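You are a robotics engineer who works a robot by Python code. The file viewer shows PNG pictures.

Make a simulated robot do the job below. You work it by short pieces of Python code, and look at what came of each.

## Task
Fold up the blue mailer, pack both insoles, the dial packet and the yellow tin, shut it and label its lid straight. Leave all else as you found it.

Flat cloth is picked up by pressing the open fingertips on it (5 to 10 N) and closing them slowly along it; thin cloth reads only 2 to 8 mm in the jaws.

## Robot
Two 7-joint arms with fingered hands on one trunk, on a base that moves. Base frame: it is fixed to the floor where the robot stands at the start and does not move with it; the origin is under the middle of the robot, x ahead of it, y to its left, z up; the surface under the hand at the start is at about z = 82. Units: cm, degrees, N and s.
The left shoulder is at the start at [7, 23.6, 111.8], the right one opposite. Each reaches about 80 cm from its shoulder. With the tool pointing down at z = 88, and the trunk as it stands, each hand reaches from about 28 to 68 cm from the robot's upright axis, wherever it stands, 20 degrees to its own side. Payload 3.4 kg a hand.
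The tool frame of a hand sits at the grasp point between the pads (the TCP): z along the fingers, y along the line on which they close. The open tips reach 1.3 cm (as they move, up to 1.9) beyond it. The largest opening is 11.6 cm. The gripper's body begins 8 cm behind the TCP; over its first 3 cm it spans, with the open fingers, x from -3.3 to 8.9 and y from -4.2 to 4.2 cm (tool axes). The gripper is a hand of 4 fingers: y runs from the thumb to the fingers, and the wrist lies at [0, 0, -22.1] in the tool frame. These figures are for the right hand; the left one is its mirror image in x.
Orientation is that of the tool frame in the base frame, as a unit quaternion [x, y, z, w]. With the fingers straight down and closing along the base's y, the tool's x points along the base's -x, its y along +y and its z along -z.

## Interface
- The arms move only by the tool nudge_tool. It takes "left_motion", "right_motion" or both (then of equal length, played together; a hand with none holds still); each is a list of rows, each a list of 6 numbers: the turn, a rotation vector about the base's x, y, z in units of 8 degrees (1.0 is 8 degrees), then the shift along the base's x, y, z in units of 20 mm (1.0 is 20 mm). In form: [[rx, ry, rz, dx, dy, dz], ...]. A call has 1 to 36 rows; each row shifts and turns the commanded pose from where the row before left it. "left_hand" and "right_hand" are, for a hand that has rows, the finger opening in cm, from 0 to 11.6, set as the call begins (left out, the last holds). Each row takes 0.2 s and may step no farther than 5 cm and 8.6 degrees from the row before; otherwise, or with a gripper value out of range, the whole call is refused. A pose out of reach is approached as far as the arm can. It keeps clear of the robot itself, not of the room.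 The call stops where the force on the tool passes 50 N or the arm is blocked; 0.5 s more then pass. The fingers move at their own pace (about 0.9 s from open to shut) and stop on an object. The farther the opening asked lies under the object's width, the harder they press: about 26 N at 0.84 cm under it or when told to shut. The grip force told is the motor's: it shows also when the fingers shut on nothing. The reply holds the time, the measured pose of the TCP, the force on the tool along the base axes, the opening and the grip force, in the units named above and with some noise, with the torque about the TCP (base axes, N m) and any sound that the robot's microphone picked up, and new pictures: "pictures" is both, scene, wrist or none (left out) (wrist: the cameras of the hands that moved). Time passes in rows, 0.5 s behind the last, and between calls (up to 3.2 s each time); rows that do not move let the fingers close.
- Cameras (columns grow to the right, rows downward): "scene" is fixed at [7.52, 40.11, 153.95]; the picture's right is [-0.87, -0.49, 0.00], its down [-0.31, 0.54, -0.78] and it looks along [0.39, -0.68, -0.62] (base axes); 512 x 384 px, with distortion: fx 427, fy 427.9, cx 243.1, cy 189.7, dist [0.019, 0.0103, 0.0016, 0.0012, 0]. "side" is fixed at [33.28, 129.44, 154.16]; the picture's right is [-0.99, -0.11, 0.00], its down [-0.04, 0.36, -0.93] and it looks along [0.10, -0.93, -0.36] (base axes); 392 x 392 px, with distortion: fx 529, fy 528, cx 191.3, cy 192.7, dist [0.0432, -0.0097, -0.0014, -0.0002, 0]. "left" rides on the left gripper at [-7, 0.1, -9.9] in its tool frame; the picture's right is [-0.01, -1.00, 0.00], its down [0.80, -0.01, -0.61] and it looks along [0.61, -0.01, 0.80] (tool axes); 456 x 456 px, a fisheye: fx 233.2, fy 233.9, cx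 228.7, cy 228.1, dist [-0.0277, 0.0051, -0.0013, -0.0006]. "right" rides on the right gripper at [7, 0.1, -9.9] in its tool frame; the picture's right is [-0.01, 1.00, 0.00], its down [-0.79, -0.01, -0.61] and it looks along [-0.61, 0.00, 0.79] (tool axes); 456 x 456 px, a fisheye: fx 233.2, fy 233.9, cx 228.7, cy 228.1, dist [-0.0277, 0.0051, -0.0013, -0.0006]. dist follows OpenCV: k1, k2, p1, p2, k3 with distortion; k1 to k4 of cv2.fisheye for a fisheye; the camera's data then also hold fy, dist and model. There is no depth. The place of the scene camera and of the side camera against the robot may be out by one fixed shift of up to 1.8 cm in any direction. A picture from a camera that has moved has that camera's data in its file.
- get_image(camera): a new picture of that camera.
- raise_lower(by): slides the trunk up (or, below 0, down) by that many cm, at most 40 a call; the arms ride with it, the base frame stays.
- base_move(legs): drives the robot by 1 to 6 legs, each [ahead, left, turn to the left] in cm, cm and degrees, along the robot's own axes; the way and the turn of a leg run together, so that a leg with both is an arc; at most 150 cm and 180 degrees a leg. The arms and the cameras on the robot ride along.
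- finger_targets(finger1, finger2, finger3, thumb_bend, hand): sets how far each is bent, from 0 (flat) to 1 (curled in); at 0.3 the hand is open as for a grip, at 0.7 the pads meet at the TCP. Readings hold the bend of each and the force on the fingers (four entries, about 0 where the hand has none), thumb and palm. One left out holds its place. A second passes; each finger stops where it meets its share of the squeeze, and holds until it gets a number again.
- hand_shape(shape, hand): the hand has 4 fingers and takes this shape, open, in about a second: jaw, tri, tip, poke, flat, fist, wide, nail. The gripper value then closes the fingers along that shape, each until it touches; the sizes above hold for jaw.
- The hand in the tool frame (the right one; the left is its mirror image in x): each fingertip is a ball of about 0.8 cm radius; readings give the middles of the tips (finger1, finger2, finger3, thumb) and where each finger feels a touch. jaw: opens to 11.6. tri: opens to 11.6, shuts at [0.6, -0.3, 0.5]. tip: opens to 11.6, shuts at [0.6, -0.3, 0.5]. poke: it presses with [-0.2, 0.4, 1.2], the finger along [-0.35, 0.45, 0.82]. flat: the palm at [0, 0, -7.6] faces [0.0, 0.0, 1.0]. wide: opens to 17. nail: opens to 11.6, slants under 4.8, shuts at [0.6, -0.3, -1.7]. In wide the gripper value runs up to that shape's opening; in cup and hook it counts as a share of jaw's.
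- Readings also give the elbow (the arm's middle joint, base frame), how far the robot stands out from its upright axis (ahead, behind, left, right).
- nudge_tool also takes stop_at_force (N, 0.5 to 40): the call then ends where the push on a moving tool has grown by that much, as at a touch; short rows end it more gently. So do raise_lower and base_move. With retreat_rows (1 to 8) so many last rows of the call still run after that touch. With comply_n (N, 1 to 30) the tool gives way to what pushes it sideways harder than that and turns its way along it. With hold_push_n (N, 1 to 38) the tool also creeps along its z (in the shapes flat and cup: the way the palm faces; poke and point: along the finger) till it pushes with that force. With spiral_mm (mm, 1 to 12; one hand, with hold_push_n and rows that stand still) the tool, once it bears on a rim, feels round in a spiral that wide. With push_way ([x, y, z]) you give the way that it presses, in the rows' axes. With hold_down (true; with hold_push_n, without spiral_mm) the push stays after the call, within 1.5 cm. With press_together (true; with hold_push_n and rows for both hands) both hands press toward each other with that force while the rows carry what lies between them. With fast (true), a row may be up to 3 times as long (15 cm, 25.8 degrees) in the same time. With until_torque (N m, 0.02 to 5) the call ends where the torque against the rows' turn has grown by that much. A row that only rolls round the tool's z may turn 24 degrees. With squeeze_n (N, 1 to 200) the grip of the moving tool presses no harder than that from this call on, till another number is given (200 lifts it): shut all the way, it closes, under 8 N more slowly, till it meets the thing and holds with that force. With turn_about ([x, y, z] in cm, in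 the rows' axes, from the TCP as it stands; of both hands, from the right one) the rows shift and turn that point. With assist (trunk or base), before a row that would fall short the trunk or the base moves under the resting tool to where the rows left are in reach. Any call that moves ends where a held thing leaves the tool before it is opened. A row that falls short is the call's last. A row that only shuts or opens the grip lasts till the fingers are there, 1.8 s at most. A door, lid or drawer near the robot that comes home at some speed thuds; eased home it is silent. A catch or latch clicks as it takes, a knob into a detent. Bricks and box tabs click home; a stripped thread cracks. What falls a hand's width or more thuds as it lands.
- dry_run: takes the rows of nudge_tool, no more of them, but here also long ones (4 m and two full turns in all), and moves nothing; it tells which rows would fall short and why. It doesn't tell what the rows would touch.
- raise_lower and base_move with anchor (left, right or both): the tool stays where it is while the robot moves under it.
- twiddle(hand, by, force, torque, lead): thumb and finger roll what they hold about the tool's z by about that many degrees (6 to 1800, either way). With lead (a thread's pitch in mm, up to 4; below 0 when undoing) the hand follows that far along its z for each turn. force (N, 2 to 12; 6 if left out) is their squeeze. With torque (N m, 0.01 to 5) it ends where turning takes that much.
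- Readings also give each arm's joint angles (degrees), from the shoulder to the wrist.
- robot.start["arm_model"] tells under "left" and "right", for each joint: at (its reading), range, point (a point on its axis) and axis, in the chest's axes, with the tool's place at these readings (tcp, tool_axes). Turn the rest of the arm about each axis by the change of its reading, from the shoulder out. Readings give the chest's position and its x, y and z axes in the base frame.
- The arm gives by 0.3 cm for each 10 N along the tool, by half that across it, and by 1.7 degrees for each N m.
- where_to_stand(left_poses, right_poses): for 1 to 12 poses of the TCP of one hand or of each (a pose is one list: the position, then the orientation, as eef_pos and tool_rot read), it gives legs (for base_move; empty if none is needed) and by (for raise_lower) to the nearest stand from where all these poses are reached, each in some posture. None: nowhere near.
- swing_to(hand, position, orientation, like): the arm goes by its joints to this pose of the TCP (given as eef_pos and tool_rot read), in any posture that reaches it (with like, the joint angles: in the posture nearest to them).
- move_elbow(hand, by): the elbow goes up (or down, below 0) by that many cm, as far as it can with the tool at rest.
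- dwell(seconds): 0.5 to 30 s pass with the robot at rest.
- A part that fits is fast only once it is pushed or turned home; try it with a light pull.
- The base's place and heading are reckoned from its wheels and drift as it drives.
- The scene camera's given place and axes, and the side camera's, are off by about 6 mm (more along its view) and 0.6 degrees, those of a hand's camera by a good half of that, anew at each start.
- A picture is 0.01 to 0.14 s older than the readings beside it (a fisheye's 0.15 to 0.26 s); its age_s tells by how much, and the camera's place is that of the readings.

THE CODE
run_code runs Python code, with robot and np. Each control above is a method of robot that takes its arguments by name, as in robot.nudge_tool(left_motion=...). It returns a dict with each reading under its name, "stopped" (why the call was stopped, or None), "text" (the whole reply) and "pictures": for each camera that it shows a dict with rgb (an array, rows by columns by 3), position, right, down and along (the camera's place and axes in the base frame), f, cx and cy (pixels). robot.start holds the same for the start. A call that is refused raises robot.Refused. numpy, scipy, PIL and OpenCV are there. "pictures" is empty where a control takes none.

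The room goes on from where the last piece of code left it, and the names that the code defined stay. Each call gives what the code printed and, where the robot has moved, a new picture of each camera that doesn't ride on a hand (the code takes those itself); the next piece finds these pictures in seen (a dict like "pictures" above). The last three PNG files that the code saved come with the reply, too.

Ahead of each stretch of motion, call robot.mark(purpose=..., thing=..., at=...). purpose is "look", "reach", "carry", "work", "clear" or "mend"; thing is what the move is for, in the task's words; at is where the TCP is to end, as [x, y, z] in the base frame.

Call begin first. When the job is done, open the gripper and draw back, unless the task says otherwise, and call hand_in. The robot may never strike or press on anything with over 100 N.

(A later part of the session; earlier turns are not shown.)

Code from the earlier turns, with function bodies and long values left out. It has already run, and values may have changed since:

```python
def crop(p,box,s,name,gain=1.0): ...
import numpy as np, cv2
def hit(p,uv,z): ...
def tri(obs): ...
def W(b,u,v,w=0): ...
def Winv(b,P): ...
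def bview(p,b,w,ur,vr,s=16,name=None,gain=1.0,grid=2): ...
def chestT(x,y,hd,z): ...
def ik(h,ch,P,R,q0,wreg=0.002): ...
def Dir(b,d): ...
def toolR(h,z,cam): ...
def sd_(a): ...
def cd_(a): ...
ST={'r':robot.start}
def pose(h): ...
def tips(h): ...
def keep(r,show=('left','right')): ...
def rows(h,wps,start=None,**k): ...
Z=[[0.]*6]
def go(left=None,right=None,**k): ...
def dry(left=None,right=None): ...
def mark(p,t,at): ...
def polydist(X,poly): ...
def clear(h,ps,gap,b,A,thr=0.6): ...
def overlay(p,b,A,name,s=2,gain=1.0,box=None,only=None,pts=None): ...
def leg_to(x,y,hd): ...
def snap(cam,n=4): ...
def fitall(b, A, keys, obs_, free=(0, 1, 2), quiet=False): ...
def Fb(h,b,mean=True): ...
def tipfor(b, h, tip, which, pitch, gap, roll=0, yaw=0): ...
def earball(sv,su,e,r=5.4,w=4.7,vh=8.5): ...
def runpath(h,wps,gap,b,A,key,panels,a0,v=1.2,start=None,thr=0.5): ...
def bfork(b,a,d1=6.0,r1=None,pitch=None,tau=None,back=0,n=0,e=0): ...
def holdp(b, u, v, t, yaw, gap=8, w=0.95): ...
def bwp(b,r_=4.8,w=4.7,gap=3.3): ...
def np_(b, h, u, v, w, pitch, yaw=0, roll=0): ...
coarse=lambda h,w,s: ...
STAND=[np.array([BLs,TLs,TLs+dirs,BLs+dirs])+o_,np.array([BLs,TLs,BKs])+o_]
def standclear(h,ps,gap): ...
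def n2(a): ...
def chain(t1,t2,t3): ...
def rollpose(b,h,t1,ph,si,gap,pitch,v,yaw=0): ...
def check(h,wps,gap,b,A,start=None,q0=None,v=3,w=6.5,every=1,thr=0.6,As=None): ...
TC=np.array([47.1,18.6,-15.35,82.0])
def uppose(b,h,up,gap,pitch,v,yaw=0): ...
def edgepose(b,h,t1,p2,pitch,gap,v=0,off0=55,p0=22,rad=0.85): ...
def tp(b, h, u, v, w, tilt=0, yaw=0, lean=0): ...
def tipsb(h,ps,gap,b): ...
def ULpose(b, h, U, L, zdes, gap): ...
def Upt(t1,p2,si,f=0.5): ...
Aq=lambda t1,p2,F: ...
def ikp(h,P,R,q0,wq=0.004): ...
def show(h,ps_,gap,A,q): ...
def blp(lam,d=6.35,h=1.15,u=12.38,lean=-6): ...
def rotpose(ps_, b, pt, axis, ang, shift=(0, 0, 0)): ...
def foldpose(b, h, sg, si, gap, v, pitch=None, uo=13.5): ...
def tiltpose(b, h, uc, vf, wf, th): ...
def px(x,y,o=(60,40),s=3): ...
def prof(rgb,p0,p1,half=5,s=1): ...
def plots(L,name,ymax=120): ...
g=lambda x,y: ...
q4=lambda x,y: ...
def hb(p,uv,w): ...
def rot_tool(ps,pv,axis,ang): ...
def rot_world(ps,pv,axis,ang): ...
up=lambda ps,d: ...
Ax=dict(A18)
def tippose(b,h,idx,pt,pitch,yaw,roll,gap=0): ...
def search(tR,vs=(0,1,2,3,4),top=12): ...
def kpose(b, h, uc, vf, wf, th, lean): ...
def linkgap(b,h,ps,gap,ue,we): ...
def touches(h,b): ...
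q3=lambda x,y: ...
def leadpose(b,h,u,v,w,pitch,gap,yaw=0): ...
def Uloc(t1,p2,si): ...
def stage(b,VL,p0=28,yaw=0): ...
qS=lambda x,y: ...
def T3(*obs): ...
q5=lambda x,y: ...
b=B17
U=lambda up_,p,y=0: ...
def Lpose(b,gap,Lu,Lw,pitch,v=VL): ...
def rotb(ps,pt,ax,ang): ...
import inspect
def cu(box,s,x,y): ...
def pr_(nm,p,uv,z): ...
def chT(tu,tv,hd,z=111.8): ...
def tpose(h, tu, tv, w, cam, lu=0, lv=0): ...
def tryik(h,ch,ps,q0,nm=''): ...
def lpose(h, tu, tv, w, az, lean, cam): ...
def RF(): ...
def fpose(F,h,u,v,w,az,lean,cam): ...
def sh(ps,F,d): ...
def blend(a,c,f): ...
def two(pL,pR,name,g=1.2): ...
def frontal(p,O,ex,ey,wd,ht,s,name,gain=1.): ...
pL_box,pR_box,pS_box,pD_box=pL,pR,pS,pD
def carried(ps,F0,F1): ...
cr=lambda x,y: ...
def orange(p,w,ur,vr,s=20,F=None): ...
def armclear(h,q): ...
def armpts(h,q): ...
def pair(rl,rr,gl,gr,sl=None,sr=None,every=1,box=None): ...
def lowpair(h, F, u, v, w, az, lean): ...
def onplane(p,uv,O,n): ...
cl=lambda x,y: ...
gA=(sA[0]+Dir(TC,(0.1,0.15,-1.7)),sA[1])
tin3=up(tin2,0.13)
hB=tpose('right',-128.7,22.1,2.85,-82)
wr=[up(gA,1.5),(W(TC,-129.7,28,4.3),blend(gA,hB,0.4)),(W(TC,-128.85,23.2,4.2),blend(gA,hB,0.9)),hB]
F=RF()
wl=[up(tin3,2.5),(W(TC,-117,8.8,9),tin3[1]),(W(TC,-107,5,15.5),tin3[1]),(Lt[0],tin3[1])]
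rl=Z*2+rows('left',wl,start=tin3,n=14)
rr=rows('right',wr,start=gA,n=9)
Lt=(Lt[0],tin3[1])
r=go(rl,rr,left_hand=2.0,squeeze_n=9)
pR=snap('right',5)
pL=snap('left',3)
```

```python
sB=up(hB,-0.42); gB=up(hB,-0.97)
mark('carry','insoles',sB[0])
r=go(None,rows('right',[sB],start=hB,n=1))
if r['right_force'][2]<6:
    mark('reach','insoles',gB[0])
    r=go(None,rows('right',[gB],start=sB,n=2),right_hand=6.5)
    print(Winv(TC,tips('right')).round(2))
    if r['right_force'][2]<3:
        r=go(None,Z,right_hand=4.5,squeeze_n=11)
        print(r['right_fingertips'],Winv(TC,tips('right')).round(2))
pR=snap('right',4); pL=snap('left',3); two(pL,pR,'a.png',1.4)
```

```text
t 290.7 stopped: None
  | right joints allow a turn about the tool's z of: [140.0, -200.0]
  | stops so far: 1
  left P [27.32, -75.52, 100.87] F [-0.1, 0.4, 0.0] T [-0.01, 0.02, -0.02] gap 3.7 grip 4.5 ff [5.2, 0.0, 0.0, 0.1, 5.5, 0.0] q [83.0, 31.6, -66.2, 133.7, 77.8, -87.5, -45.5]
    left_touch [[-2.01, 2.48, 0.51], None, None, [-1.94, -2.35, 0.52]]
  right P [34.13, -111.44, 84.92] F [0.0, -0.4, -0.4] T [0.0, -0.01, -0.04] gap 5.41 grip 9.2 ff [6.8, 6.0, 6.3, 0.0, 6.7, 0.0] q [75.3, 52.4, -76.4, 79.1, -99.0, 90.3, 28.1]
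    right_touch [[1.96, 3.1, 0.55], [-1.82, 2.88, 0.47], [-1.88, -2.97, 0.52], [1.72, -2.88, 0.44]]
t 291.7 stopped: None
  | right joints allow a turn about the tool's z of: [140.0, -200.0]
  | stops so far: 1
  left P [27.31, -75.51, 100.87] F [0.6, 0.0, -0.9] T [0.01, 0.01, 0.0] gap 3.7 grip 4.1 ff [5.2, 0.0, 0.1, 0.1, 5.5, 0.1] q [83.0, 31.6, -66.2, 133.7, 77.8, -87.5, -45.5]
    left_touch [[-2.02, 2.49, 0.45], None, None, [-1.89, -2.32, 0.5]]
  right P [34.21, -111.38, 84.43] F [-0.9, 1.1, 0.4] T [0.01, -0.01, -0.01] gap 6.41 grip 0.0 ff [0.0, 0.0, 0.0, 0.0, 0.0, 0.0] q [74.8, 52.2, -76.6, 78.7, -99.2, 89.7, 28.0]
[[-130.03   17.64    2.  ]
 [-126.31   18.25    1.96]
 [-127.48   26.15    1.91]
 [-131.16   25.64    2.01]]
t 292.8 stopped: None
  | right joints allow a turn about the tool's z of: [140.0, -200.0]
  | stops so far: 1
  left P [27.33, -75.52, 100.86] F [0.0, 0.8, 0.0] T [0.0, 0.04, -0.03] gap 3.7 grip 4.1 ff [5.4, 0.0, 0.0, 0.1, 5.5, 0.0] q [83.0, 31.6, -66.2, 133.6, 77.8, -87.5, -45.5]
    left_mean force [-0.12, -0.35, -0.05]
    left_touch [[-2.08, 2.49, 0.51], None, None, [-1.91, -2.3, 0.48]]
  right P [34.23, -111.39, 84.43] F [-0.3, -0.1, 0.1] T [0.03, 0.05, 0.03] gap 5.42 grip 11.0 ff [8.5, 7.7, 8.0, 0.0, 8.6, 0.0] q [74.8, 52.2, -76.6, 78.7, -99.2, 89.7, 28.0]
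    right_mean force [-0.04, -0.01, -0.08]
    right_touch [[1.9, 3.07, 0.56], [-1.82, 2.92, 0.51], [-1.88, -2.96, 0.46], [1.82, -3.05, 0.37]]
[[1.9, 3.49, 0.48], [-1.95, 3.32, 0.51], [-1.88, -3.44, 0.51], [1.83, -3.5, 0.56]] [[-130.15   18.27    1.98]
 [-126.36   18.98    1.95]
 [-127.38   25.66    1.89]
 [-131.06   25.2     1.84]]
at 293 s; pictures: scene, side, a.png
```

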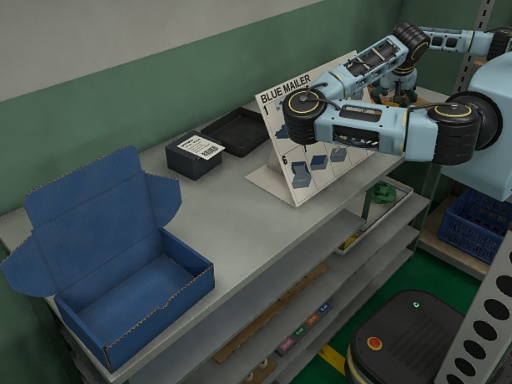

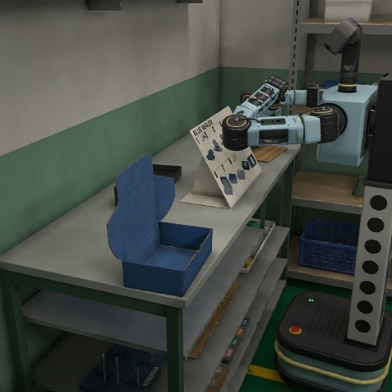

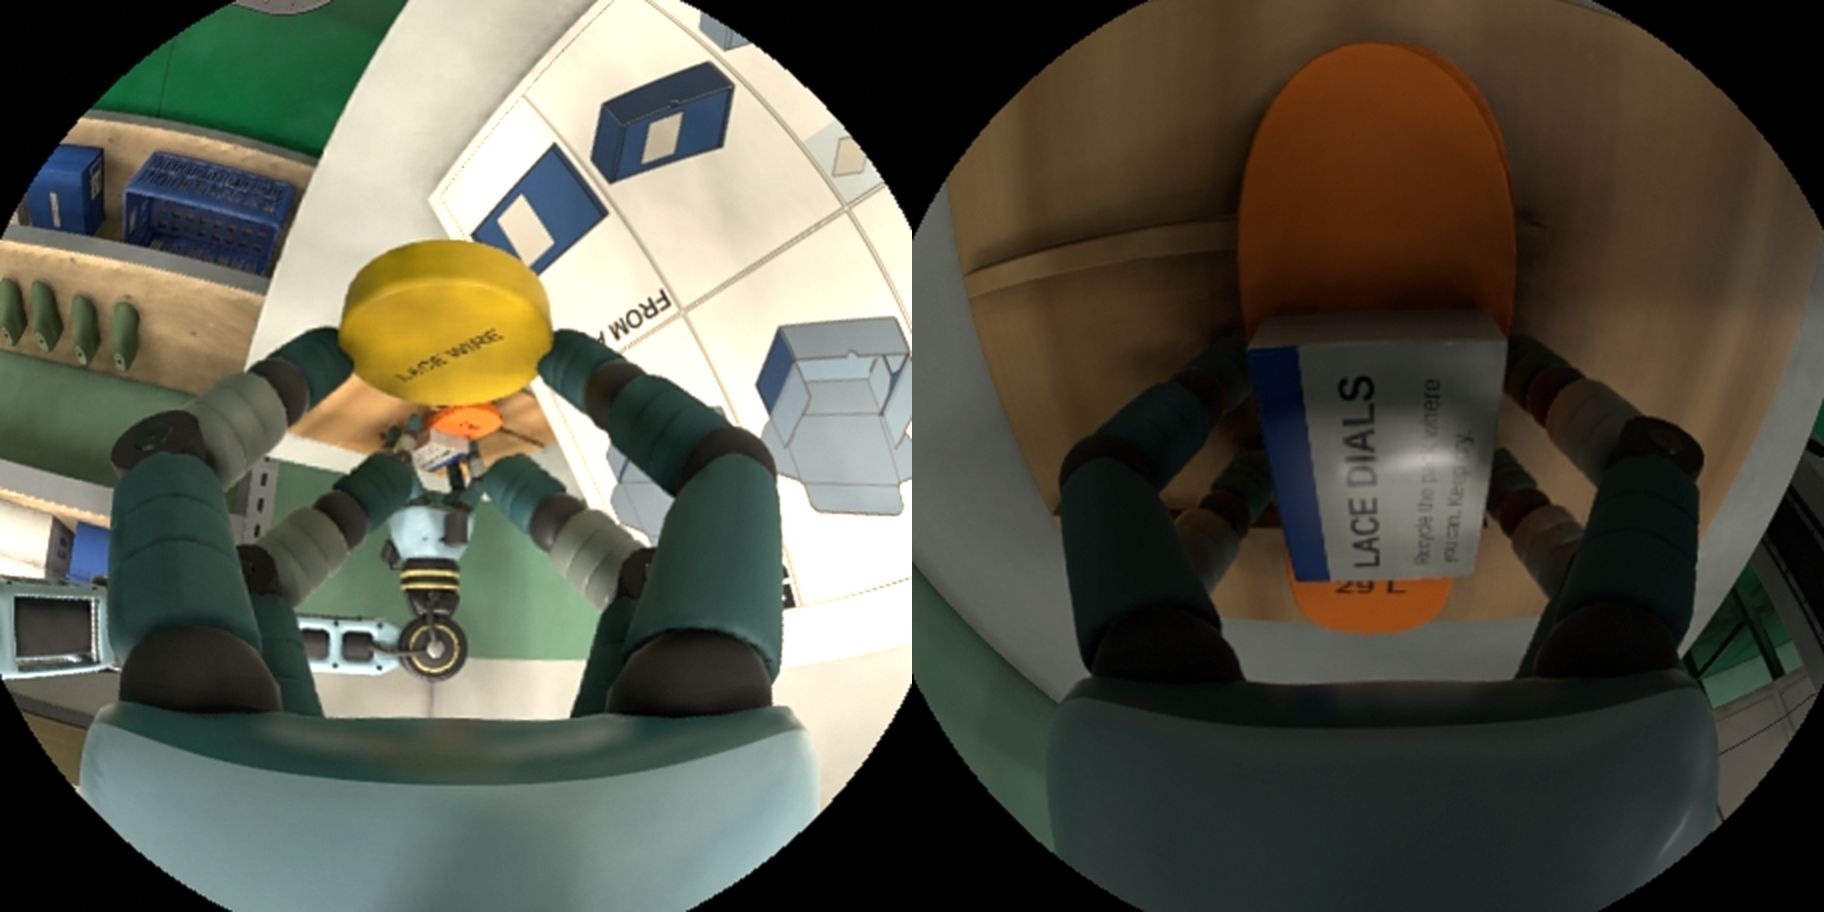

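```python
pS=snap('scene',10); pD=snap('side',10)
crop(pS,(155,120,235,190),12,'a.png',1.1); overlay(pS,b,Ax,'b.png',4.5,1.25,(0,135,230,384)); overlay(pD,b,Ax,'c.png',6,1.25,(95,140,230,305))
```

```text
at 293 s; pictures: a.png, b.png, c.png
```

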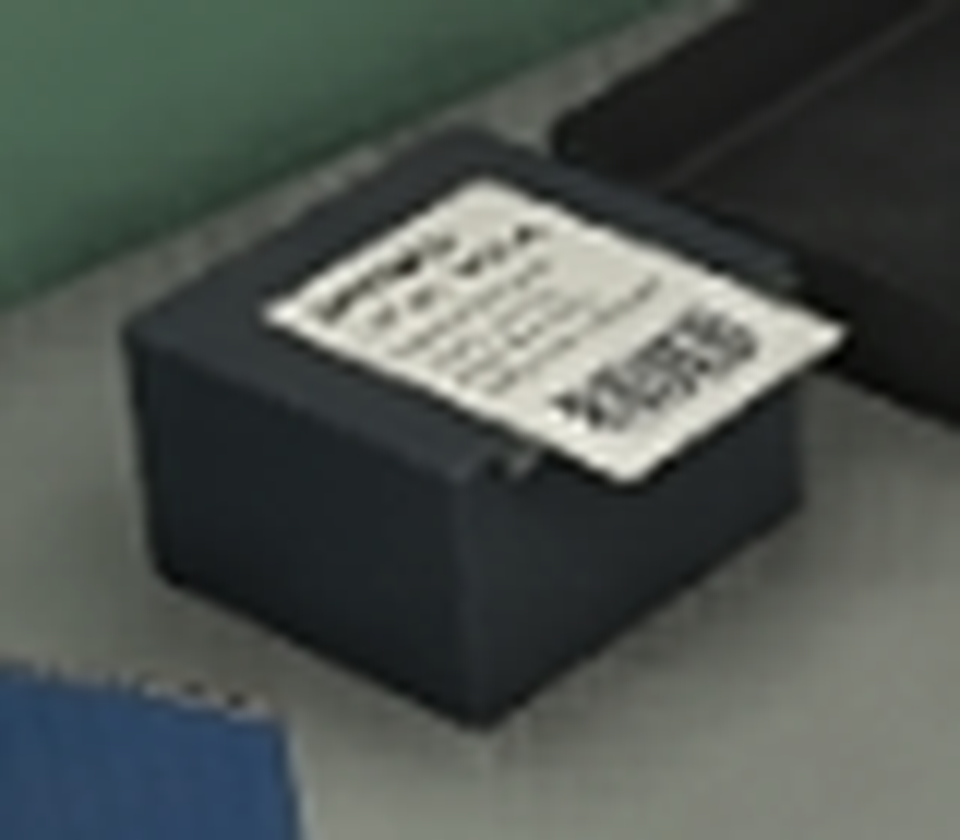

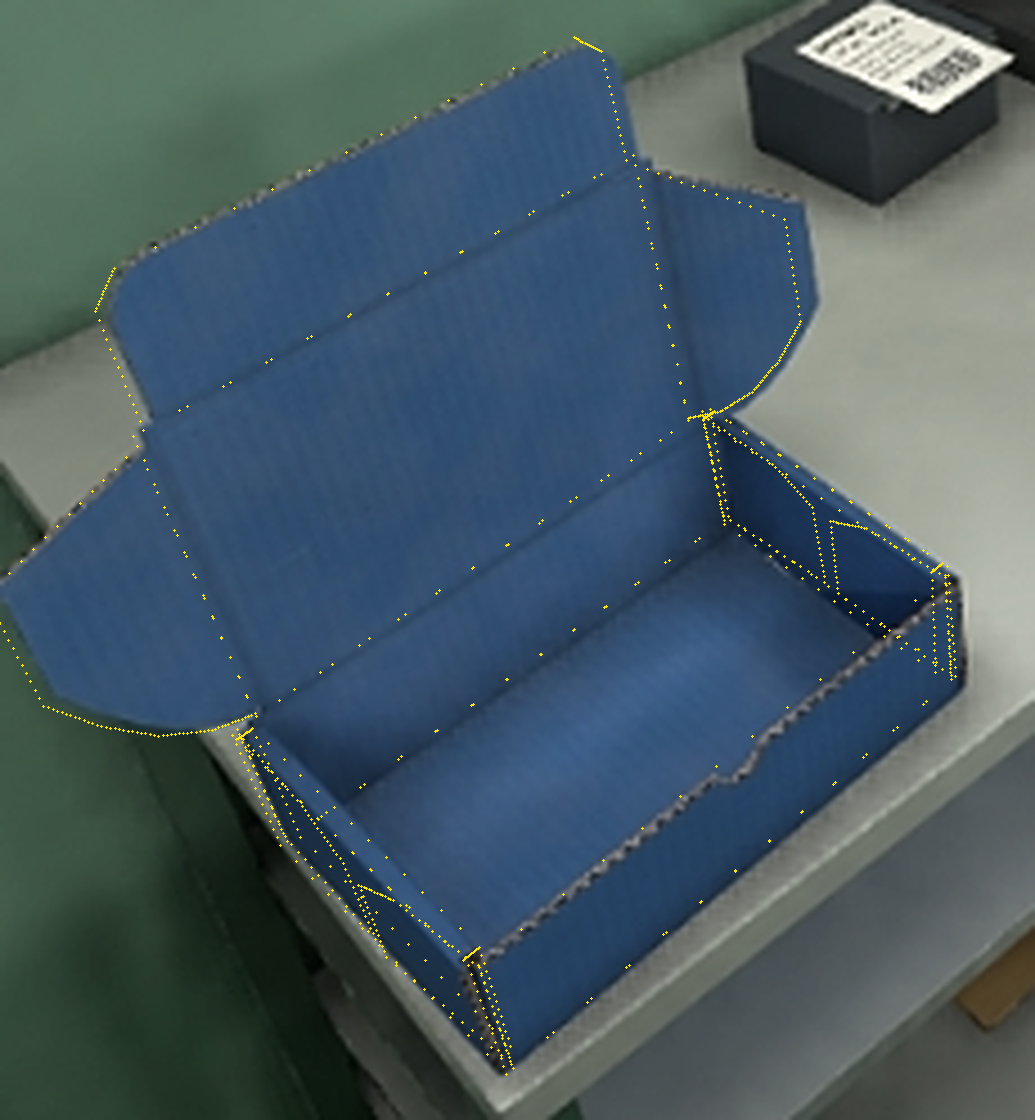

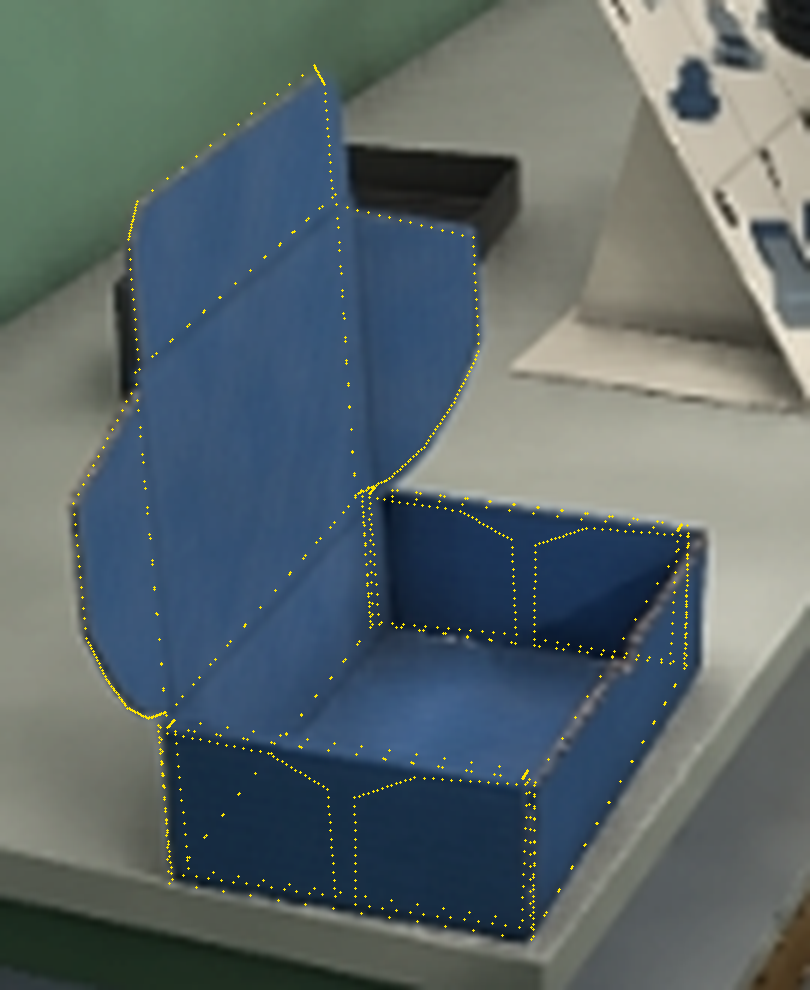

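```python
cs=lambda x,y:(pS,cu((155,120),12,x,y)); cr=lambda x,y:(pR_box,cu((0,50),7,x,y))
LB={}
for nm,a1,a2 in [('FL',(627,484),(245,515)),('FR',(852,328),(152,229)),('BL',(262,320),(52,709)),('disp FL bot',(482,728),(410,545)),('disp FR bot',(805,505),(287,170)),('disp FL top',(462,478),(213,650))]:
    X,e=tri([cs(*a1),cr(*a2)]); LB[nm]=X; print(nm,X.round(2),Winv(b,X).round(2),np.round(e,2))
zl=np.mean([LB[k][2] for k in ('FL','FR','BL')])
for a in [(627,484),(852,328),(483,178),(262,320)]: print(Winv(b,hit(*cs(*a),zl)).round(2))
def chB(u,v,hd,z=111.7):
    P=W(b,u,v,0); return chestT(P[0],P[1],b[2]+hd,z)
def lidF(phi):  # hinge point, e_s, e_d in box axes
    return np.array([0,7.9,7.35]),np.array([0,-sd_(phi),cd_(phi)]),np.array([0,-cd_(phi),-sd_(phi)])
def wingpinch(b,al,phi,s,d,out,back,sg=1):
    H_,es,ed=lidF(phi); eu=np.array([sg,0,0.]); ew=cd_(al)*eu+sd_(al)*ed; no=sd_(al)*eu-cd_(al)*ed   # along the wing, its outer normal
    pt=H_+11.5*eu+s*es+d*ew; upv=cd_(back)*es-sd_(back)*ew; cam=cd_(back)*ew+sd_(back)*es; upv=cd_(out)*upv+sd_(out)*no
    return W(b,*(pt+0.48*upv)),toolR('left' if sg>0 else 'right',Dir(b,-upv),Dir(b,cam))
qL=np.array(ST['r']['left_joint angles']); qR=np.array(ST['r']['right_joint angles'])
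def Bp(h,u,v,w,z,cam): z=np.array(z,float); z/=np.linalg.norm(z); return W(b,*(np.array([u,v,w])-0.48*z)),toolR(h,Dir(b,z),Dir(b,cam))
for st in [(-5,-50,0),(-8,-48,0),(-2,-48,-5),(-8,-52,0)]:
    ch=chB(*st); print('--- stand',st,Winv(TC,ch[0]).round(1))
    def T(h,ps,q0,nm):
        q,e1,e2,el=ik(h,ch,ps[0],ps[1],q0); wr_=ps[0]-22.1*ps[1][:,2]; sho=ch[0]+ch[1]@np.array([6.7,23.6 if h=='left' else -23.6,0])
        print('  %-10s'%nm,h[0],q.round(0),'e %.1f %.1f'%(e1,e2),'dist %.0f'%np.linalg.norm(wr_-sho),'elb',Winv(b,el).round(0)); return q
    q=T('left',lowpair('left',b,6.3,0.5,2.2,80,25),qL,'tin')
    q=T('left',wingpinch(b,0,0,11.3,3.6,-15,-5),q,'pinch0'); q=T('left',wingpinch(b,45,0,11.3,3.6,0,-5),q,'pinch45'); q=T('left',wingpinch(b,90,0,11.3,3.6,20,5),q,'pinch90'); q=T('left',wingpinch(b,90,50,11.3,3.6,20,5),q,'lid50')
    q=T('left',Bp('left',0,-5,19,(0,0,-1),(1,0,0)),q,'flap0'); q=T('left',Bp('left',0,-3,13,(0,0.33,-1),(1,0,0)),q,'flap110'); q=T('left',Bp('left',0,-7,8.3,(0,0,-1),(1,0,0)),q,'press')
    q=T('right',Bp('right',-0.3,0.5,1.2,(0,0,-1),(-1,0,0)),qR,'pile')
    q=T('right',Bp('right',-12.3,3,14,(1,0,-0.6),(0,-1,0)),q,'wing'); q=T('right',Bp('right',-12,-3,8.3,(1,0,-0.4),(0,-1,0)),q,'spacer')
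    c_=Winv(b,(LB['FL']+LB['FR'])/2)
    for cam in (1,-1):
        q1=T('right',Bp('right',c_[0],c_[1]+1.2,c_[2],(0,1,-0.2),(cam,0,0)),q,'label%d'%cam); T('right',Bp('right',-1.9,-4.5,9,(0,1,-0.4),(cam,0,0)),q1,'lay')
```

```text
FL [ 64.97 -38.2   89.09] [-38.7   18.14   6.96] [0.06 0.06]
FR [ 63.33 -45.2   89.81] [-45.89  17.75   7.68] [0.02 0.02]
BL [ 76.13 -39.5   89.35] [-38.04  29.36   7.22] [0.18 0.18]
disp FL bot [ 68.53 -36.72  81.87] [-36.63  21.4   -0.26] [0.04 0.04]
disp FR bot [ 66.78 -48.08  82.09] [-4.812e+01  2.165e+01 -4.000e-02] [0.07 0.07]
disp FL top [ 68.33 -36.56  89.09] [-36.51  21.17   6.96] [0.07 0.07]
[-38.29  17.7    7.28]
[-46.33  18.19   7.28]
[-45.63  29.65   7.28]
[-37.75  29.02   7.28]
--- stand (-5, -50, 0) [-22.8 -38.7  29.7]
  tin        l [  65.   42.  -69.   95.   86.  -74. -122.] e 0.0 0.0 dist 43 elb [ 35. -23.  21.]
  pinch0     l [  89.   41.  -69.   84.   80.  -96. -138.] e 0.0 0.0 dist 47 elb [ 34. -21.  30.]
  pinch45    l [  90.   35.  -69.   77.   85. -106.  -94.] e 0.0 0.0 dist 49 elb [ 32. -19.  31.]
  pinch90    l [  86.   35.  -64.   70.   98. -104.  -50.] e 0.0 0.0 dist 50 elb [ 32. -19.  29.]
  lid50      l [ 64.  77. -69. 140.  50. -53. -26.] e 0.0 0.0 dist 25 elb [ 45. -35.  27.]
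  flap0      l [  91.   21.  -70.   92.   92. -110. -109.] e 0.0 0.0 dist 44 elb [ 26. -17.  31.]
  flap110    l [  86.   28.  -77.  109.   72.  -98. -103.] e 0.0 0.0 dist 38 elb [ 29. -18.  28.]
  press      l [  80.   26.  -77.  102.   83. -100. -106.] e 0.0 0.0 dist 41 elb [ 28. -18.  26.]
  pile       r [  77.   -0.  -82.   62. -105.   91.   61.] e 0.0 0.0 dist 52 elb [-26. -17.  24.]
  wing       r [ 60.  43. -53.  85. -63.  70. 119.] e 0.0 0.0 dist 47 elb [-45. -24.  20.]
  spacer     r [ 41.  51. -49.  97. -56.  59. 108.] e 0.0 0.0 dist 43 elb [-48. -29.  17.]
  label1     r [ 44.  60. -60.  86. -21. -22.  95.] e 0.0 0.0 dist 46 elb [-51. -31.  19.]
  lay        r [  36.   11.  -77.  119.  -29. -100.   70.] e 0.0 0.0 dist 34 elb [-31. -27.   8.]
  label-1    r [  20.   39.  -15.   86. -164.   21.   26.] e 0.0 0.0 dist 46 elb [-45. -33.  10.]
  lay        r [  87.    7. -112.  119. -164.  105.  117.] e 0.0 0.0 dist 34 elb [-29. -16.  27.]
--- stand (-8, -48, 0) [-25.6 -36.4  29.7]
  tin        l [  64.   50.  -68.  102.   87.  -73. -123.] e 0.0 0.0 dist 41 elb [ 35. -23.  22.]
  pinch0     l [  87.   47.  -67.   91.   82.  -96. -138.] e 0.0 0.0 dist 45 elb [ 34. -21.  30.]
  pinch45    l [  89.   42.  -68.   84.   87. -107.  -94.] e 0.0 0.0 dist 47 elb [ 32. -19.  30.]
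  pinch90    l [  85.   42.  -64.   77.  101. -104.  -50.] e 0.0 0.0 dist 49 elb [ 32. -19.  29.]
  lid50      l [ 69.  87. -76. 144.  54. -47. -29.] e 0.0 0.0 dist 24 elb [ 43. -37.  29.]
  flap0      l [  94.   30.  -74.  101.   98. -107. -107.] e 0.0 0.0 dist 41 elb [ 27. -16.  32.]
  flap110    l [  89.   35.  -81.  117.   76.  -95. -101.] e 0.0 0.0 dist 35 elb [ 29. -17.  30.]
  press      l [  84.   34.  -81.  110.   87.  -97. -104.] e 0.0 0.0 dist 38 elb [ 29. -17.  27.]
  pile       r [  77.   -4.  -82.   62. -106.   91.   65.] e 0.0 0.0 dist 53 elb [-27. -15.  24.]
  wing       r [ 57.  42. -52.  91. -67.  67. 124.] e 0.0 0.0 dist 44 elb [-48. -22.  19.]
  spacer     r [ 38.  49. -48. 103. -61.  55. 113.] e 0.0 0.0 dist 40 elb [-51. -28.  15.]
  label1     r [ 40.  61. -58.  94. -21. -28.  93.] e 0.0 0.0 dist 44 elb [-54. -30.  19.]
  lay        r [  33.    4.  -78.  116.  -34. -101.   68.] e 0.0 0.0 dist 36 elb [-31. -26.   7.]
  label-1    r [  13.   27.   -4.   94. -164.   27.   13.] e 0.0 0.0 dist 44 elb [-44. -33.   7.]
  lay        r [ -21.  -23.  -53.  116.  -71.  -57. -144.] e 0.0 0.0 dist 36 elb [-19. -48.   6.]
--- stand (-2, -48, -5) [-19.6 -37.   29.7]
  tin        l [  65.   49.  -71.  106.   84.  -71. -113.] e 0.0 0.0 dist 40 elb [ 38. -19.  22.]
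  pinch0     l [  88.   48.  -68.   96.   82.  -97. -129.] e 0.0 0.0 dist 43 elb [ 38. -18.  30.]
  pinch45    l [  89.   43.  -69.   89.   89. -106.  -84.] e 0.0 0.0 dist 45 elb [ 36. -16.  30.]
  pinch90    l [  85.   45.  -65.   85.  102. -100.  -41.] e 0.0 0.0 dist 47 elb [ 36. -17.  29.]
  lid50      l [ 69.  79. -75. 144.  48. -56. -19.] e 1.6 1.6 dist 21 elb [ 47. -29.  27.]
  flap0      l [  92.   25.  -71.   99.   95. -109. -100.] e 0.0 0.0 dist 42 elb [ 28. -13.  31.]
  flap110    l [ 88.  30. -79. 114.  74. -99. -94.] e 0.0 0.0 dist 36 elb [ 30. -13.  29.]
  press      l [ 81.  29. -79. 108.  85. -99. -97.] e 0.0 0.0 dist 38 elb [ 29. -13.  26.]
  pile       r [  76.    0.  -82.   67. -105.   92.   61.] e 0.0 0.0 dist 51 elb [-26. -17.  24.]
  wing       r [ 60.  40. -53.  83. -63.  74. 117.] e 0.0 0.0 dist 47 elb [-44. -25.  20.]
  spacer     r [ 42.  48. -49.  96. -56.  64. 106.] e 0.0 0.0 dist 43 elb [-46. -30.  16.]
  label1     r [ 48.  57. -64.  83. -22. -18.  96.] e 0.0 0.0 dist 47 elb [-49. -32.  19.]
  lay        r [ 37.  13. -80. 124. -28. -99.  70.] e 0.0 0.0 dist 32 elb [-31. -27.   8.]
  label-1    r [  27.   44.  -27.   83. -164.   16.   34.] e 0.0 0.0 dist 47 elb [-45. -33.  12.]
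  lay        r [  90.    6. -114.  124. -164.  104.  119.] e 0.0 0.0 dist 32 elb [-29. -16.  28.]
--- stand (-8, -52, 0) [-26.  -40.4  29.7]
  tin        l [  65.   43.  -67.   90.   88.  -76. -129.] e 0.0 0.0 dist 45 elb [ 32. -25.  21.]
  pinch0     l [  89.   40.  -68.   78.   79.  -95. -145.] e 0.0 0.0 dist 49 elb [ 31. -23.  30.]
  pinch45    l [  90.   35.  -68.   70.   83. -106. -101.] e 0.0 0.0 dist 51 elb [ 29. -21.  31.]
  pinch90    l [  87.   33.  -62.   61.   96. -106.  -58.] e 0.0 0.0 dist 53 elb [ 29. -21.  30.]
  lid50      l [ 65.  80. -70. 135.  57. -48. -34.] e 0.0 0.0 dist 28 elb [ 42. -38.  27.]
  flap0      l [  93.   25.  -72.   90.   93. -109. -114.] e 0.0 0.0 dist 45 elb [ 25. -20.  32.]
  flap110    l [  87.   32.  -78.  107.   73.  -95. -108.] e 0.0 0.0 dist 39 elb [ 28. -21.  29.]
  press      l [  82.   30.  -78.  100.   84.  -99. -111.] e 0.0 0.0 dist 41 elb [ 27. -20.  27.]
  pile       r [  79.  -11.  -82.   43. -105.   89.   54.] e 0.0 0.0 dist 56 elb [-23. -19.  25.]
  wing       r [ 61.  35. -51.  78. -68.  72. 120.] e 0.0 0.0 dist 48 elb [-45. -24.  20.]
  spacer     r [ 42.  42. -47.  92. -63.  61. 111.] e 0.0 0.0 dist 44 elb [-48. -29.  15.]
  label1     r [ 48.  54. -63.  83. -19. -24.  92.] e 0.0 0.0 dist 47 elb [-52. -31.  19.]
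  lay        r [ 41.   5. -78. 111. -26. -98.  72.] e 0.0 0.0 dist 38 elb [-31. -27.   9.]
  label-1    r [  23.   28.  -10.   83. -164.   23.   14.] e 0.0 0.0 dist 47 elb [-44. -33.   8.]
  lay        r [  85.    2. -109.  111. -164.  102.  113.] e 0.0 0.0 dist 38 elb [-30. -18.  27.]
at 293 s; pictures: none, as the robot has not moved
```

```python
F=RF(); Rt_=fpose(F,'right',-24,38,16.5,0,0,-90)
wr=[up(gB,2.5),(W(TC,-127,18,9.5),blend(gB,Rt_,0.3)),(W(TC,-121.5,10,15.3),blend(gB,Rt_,0.8)),Rt_]
rr=rows('right',wr,start=gB,v=2.2); print(len(rr),Winv(TC,Rt_[0]))
pair(Z,rr,3.6,5.5,sr=gB,every=3)
tg=W(b,-6,-51.3,0); F2=np.array([tg[0],tg[1],b[2]-0.7,82.])
for f in np.linspace(0,1,11):
    Ff=F+(F2-F)*f; pr=carried(Rt_,F,Ff); pl=carried(pose('left'),F,Ff)
    ends=np.array([pr[0]+pr[1]@np.array([x,y,0.6]) for x in (-9.6,9.6) for y in (-3,3)])
    print(standclear('left',pl,3.6),standclear('right',pr,5.5),np.min([polydist(ends,pl_) for pl_ in STAND]).round(1),clear('left',pl,3.6,b,Ax,4),clear('right',pr,5.5,b,Ax,4))
d=dry(None,rr)
```

```text
13 [-117.93481726    6.74310307   16.98      ]
l [-96.    5.9  18.9] e0.0 st7.1 q[ 83  32 -66 133  78 -87 -46] r [-128.7   22.1    3.4] e0.0 st20.8 q[ 76  52 -76  78 -99  91  28]  mut 23.5
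l [-96.    5.9  18.9] e0.0 st7.1 q[ 83  32 -66 133  78 -87 -46] r [-127.6   19.2    8.5] e0.0 st19.6 q[ 79  57 -74  89 -96  97  33]  mut 23.7
l [-96.    5.9  18.9] e0.0 st7.1 q[ 83  32 -66 133  78 -87 -46] r [-125.    14.7   12.2] e0.0 st17.5 q[ 81  63 -72 103 -91 101  41]  mut 22.3
l [-96.    5.9  18.9] e0.0 st7.1 q[ 83  32 -66 133  78 -87 -46] r [-121.6   10.1   15.2] e0.0 st16.3 q[ 84  66 -69 115 -86 105  50]  mut 18.1
l [-96.    5.9  18.9] e0.0 st7.1 q[ 83  32 -66 133  78 -87 -46] r [-117.9    6.7   17. ] e0.0 st14.1 q[ 86  65 -67 124 -81 107  60]  mut 14.4
(7.1, 'tip') (14.1, 'tip') 8.0 [] []
(8.0, 'tip') (8.0, 'tip') 5.7 [] []
(8.9, 'tip') (5.6, 'tip') 6.5 [] []
(9.9, 'tip') (6.2, 'tip') 7.2 [] []
(10.8, 'tip') (6.9, 'tip') 8.0 [] []
(11.8, 'tip') (7.5, 'tip') 8.7 [] []
(14.0, 'tip') (8.1, 'tip') 9.2 [] []
(18.8, 'tip') (8.7, 'tip') 9.7 [] []
(24.9, 'tip') (9.4, 'tip') 10.2 [] []
(30.9, 'tip') (10.9, 'tip') 10.8 [] []
(37.3, 'tip') (15.8, 'tip') 12.1 [] []
dry [13] every row is in reach
right fingertips at the last pose, as now bent (base frame): [[18.3, -97.5, 98.5], [19.8, -94.0, 98.5], [26.2, -96.4, 98.5], [24.9, -99.9, 98.5]]
at 293 s; pictures: scene, side
```

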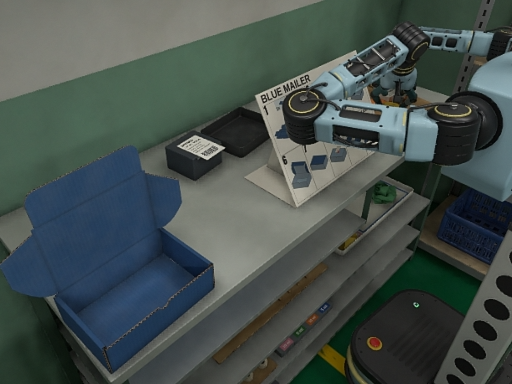

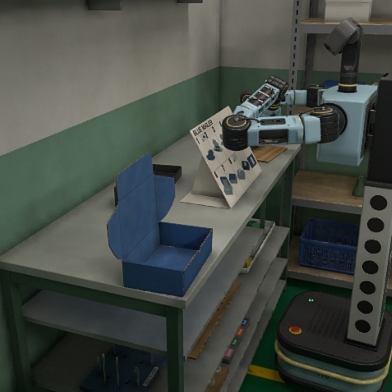

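```python
mark('carry','insoles and dial packet',Rt_[0])
r=go(None,rr)
pR=snap('right',4); pL=snap('left',4); two(pL,pR,'a.png',1.4); print(r['stands out'])
```

```text
t 296.0 stopped: None
  | right joints allow a turn about the tool's z of: [110.0, -230.0]
  | stops so far: 1
  left P [27.33, -75.52, 100.86] F [-0.1, 0.2, -0.8] T [0.01, 0.0, -0.02] gap 3.7 grip 4.3 ff [5.4, 0.1, 0.1, 0.0, 5.4, 0.0] q [82.8, 31.7, -66.4, 133.6, 77.6, -87.3, -45.6]
    left_touch [[-2.05, 2.54, 0.44], None, None, [-1.86, -2.29, 0.52]]
  right P [21.97, -97.04, 99.01] F [0.7, 1.0, -1.2] T [0.02, 0.0, 0.03] gap 5.38 grip 10.7 ff [9.9, 9.8, 9.8, 0.1, 10.1, 0.1] q [85.6, 66.0, -66.7, 124.9, -80.3, 106.5, 59.9]
    right_touch [[1.88, 2.97, 0.66], [-1.84, 2.92, 0.48], [-1.95, -3.03, 0.5], [1.84, -2.99, 0.57]]
[44.4, 26.3, 42.5, 54.6]
at 296 s; pictures: scene, side, a.png
```

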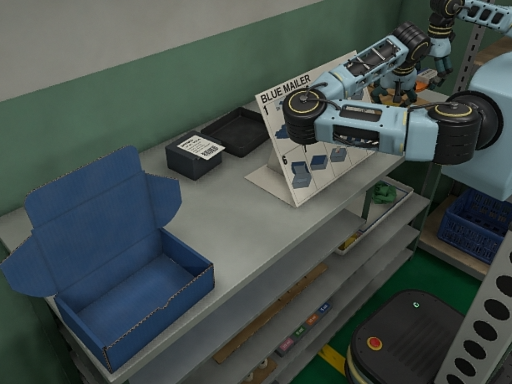

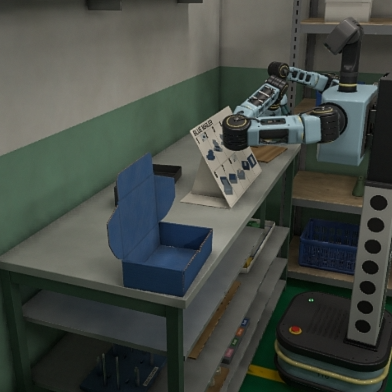

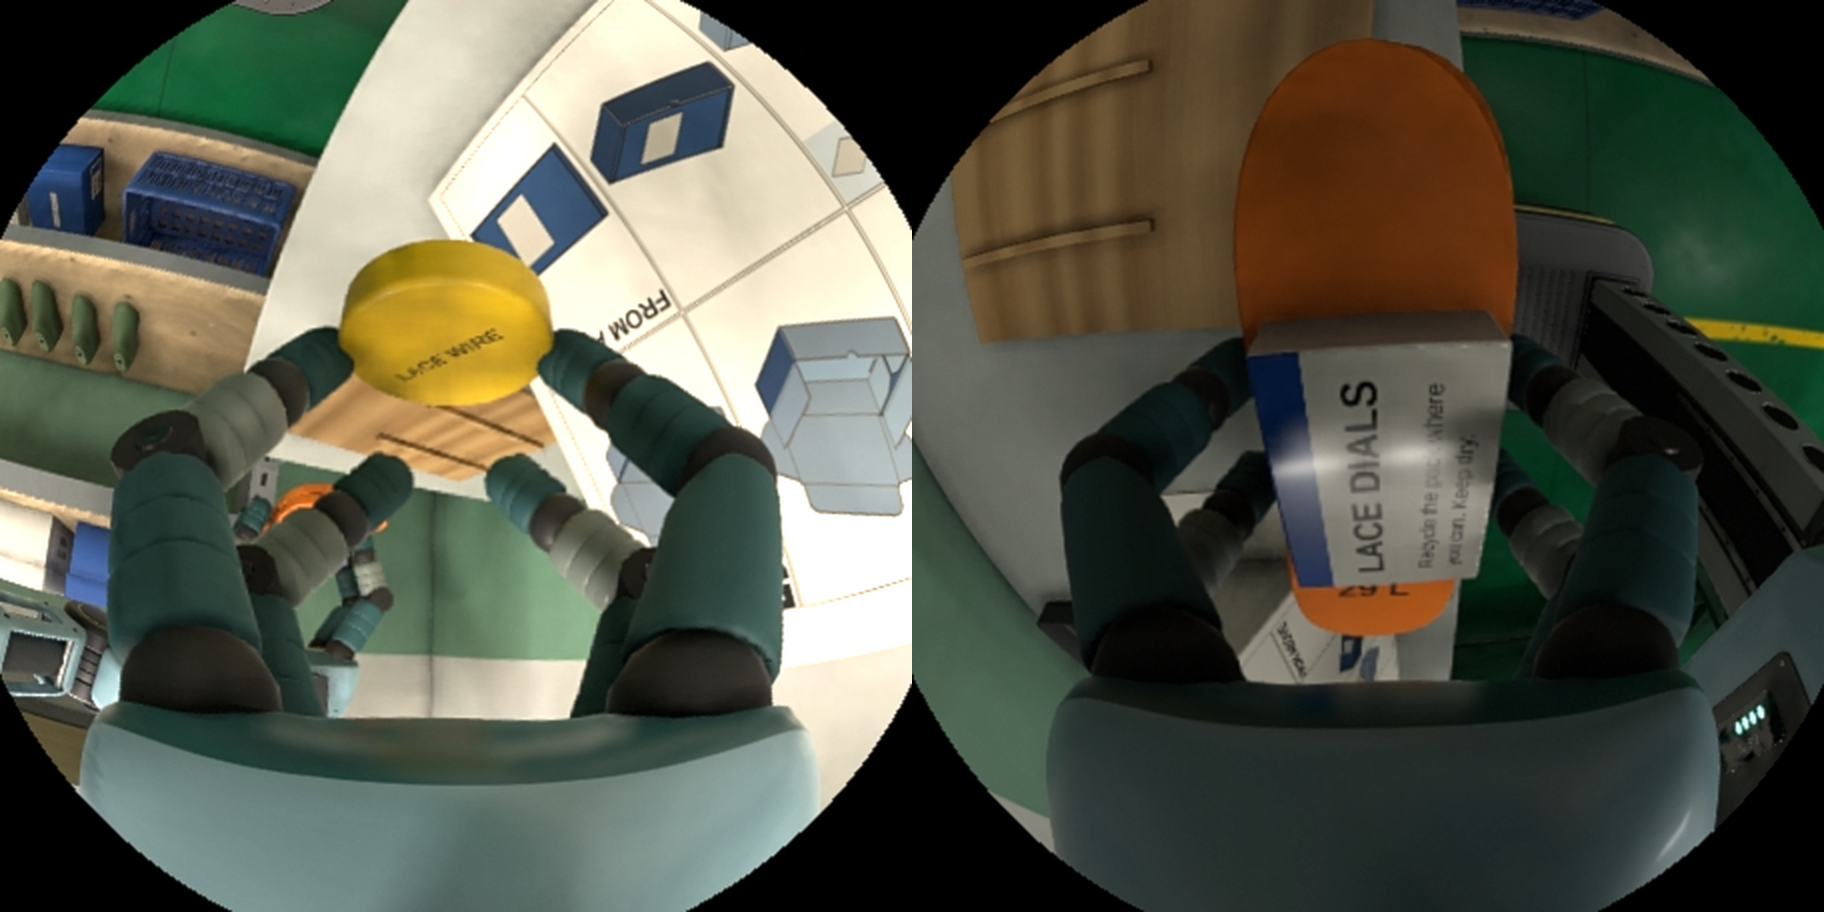

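```python
lg=leg_to(F2[0],F2[1],F2[2]); print(lg,Winv(TC,ST['r']['left_elbow']))
mark('carry','insoles, dial packet and yellow tin',carried(pose('right'),RF(),F2)[0])
r=keep(robot.base_move(legs=[lg]))
print(r['robot x, y, heading'],F2,r['stands out'])
pL=snap('left',6); pR=snap('right',6); pS=snap('scene',6); pD=snap('side',6)
overlay(pL,b,Ax,'a.png',2.4,1.1); overlay(pR,b,Ax,'b.png',2.4,1.7)
```

```text
[-11.493090078075623, 66.58671803378351, 9.974541608648972] [-58.13659039   5.92082405  28.12      ]
t 319.8 stopped: None
  | stops so far: 1
  left P [37.18, -1.98, 100.87] F [-0.6, 0.6, 0.8] T [0.03, -0.02, -0.02] gap 3.7 grip 3.9 ff [5.3, 0.0, 0.0, 0.0, 5.4, 0.0] q [82.8, 31.7, -66.4, 133.6, 77.6, -87.3, -45.6]
    left_touch [[-2.09, 2.53, 0.51], None, None, [-1.88, -2.29, 0.52]]
  right P [35.29, -23.91, 98.91] F [0.2, -0.3, -1.6] T [-0.02, 0.02, 0.01] gap 5.39 grip 11.0 ff [10.0, 9.9, 9.7, 0.0, 10.3, 0.0] q [85.5, 66.0, -66.7, 124.8, -80.3, 106.5, 59.9]
    right_touch [[1.87, 2.95, 0.53], [-1.84, 2.94, 0.49], [-1.86, -2.99, 0.48], [1.78, -2.97, 0.4]]
[3.54, 7.7, -12.5] [  2.28022778   6.09613169 -10.72545839  82.        ] [44.4, 26.3, 42.5, 54.6]
at 320 s; pictures: scene, side, a.png, b.png
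```

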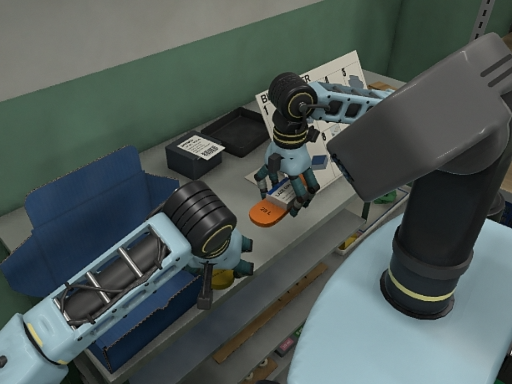

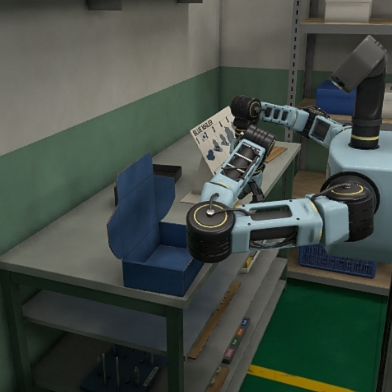

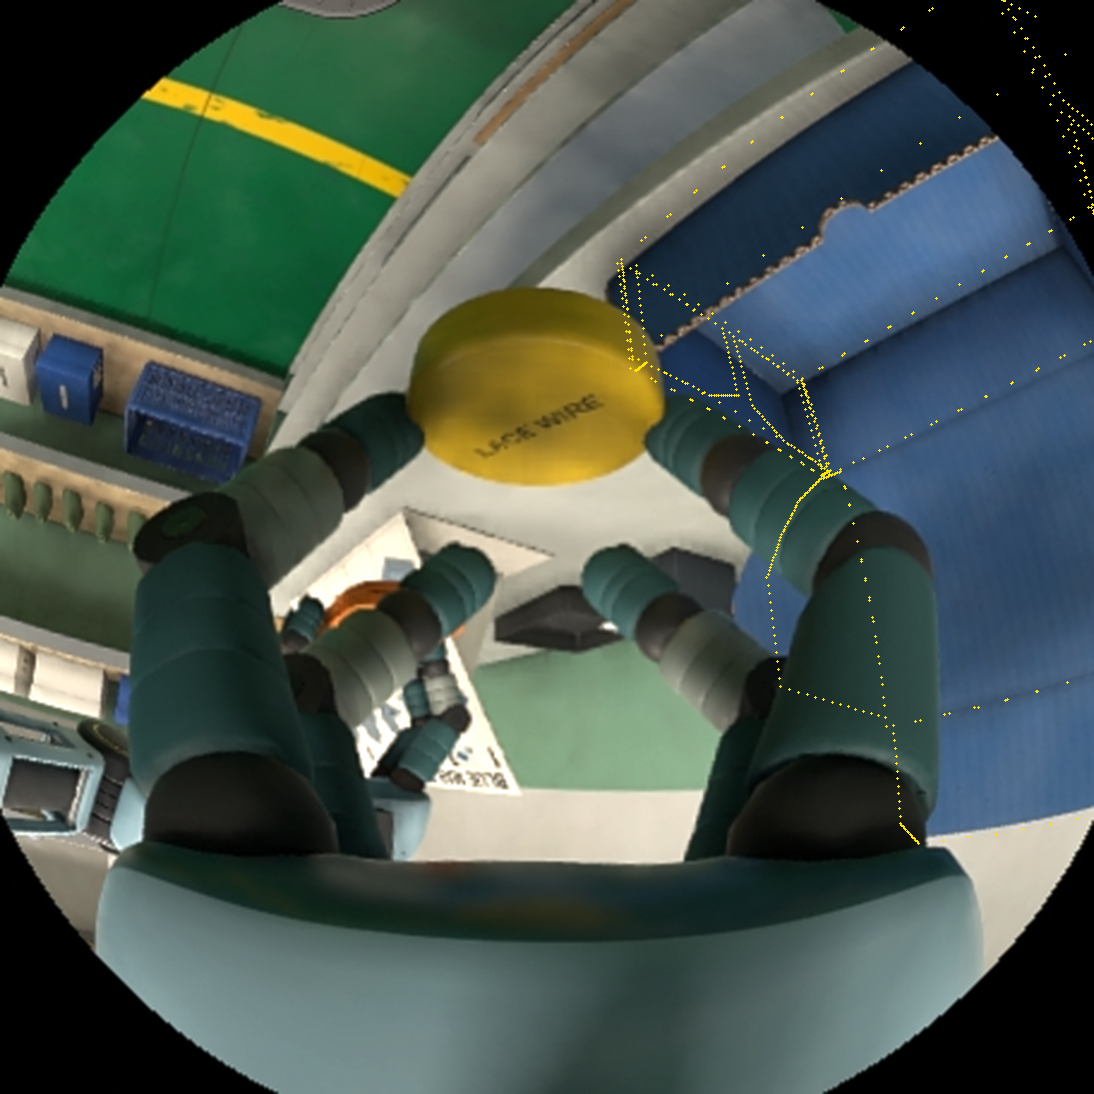

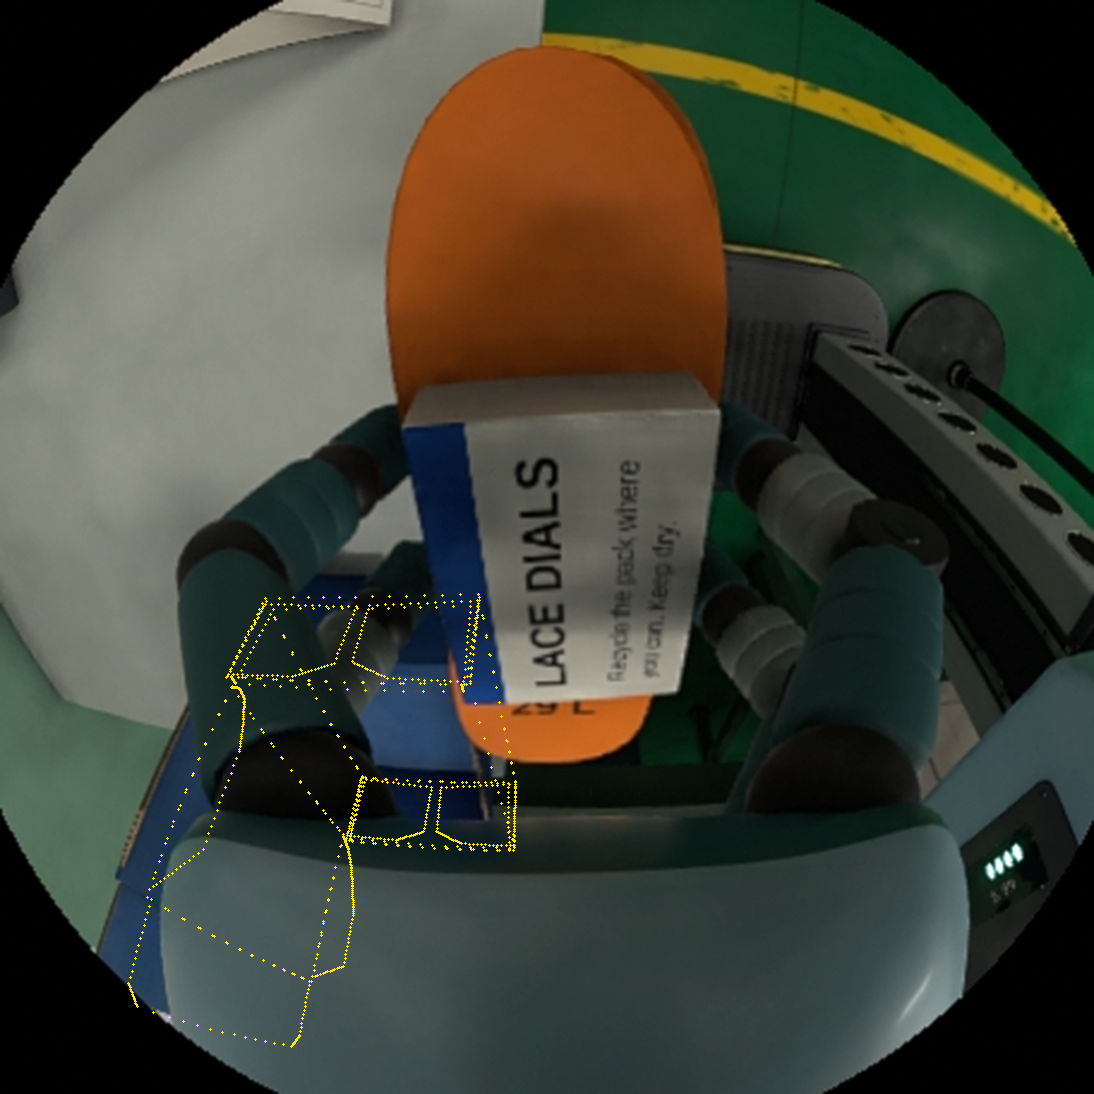

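```python
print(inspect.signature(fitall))
crop(pL,(240,10,456,220),5,'a.png',1.25)
crop(pR,(90,215,230,350),7,'b.png',2.2)
```

```text
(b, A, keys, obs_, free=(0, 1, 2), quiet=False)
at 320 s; pictures: a.png, b.png
```

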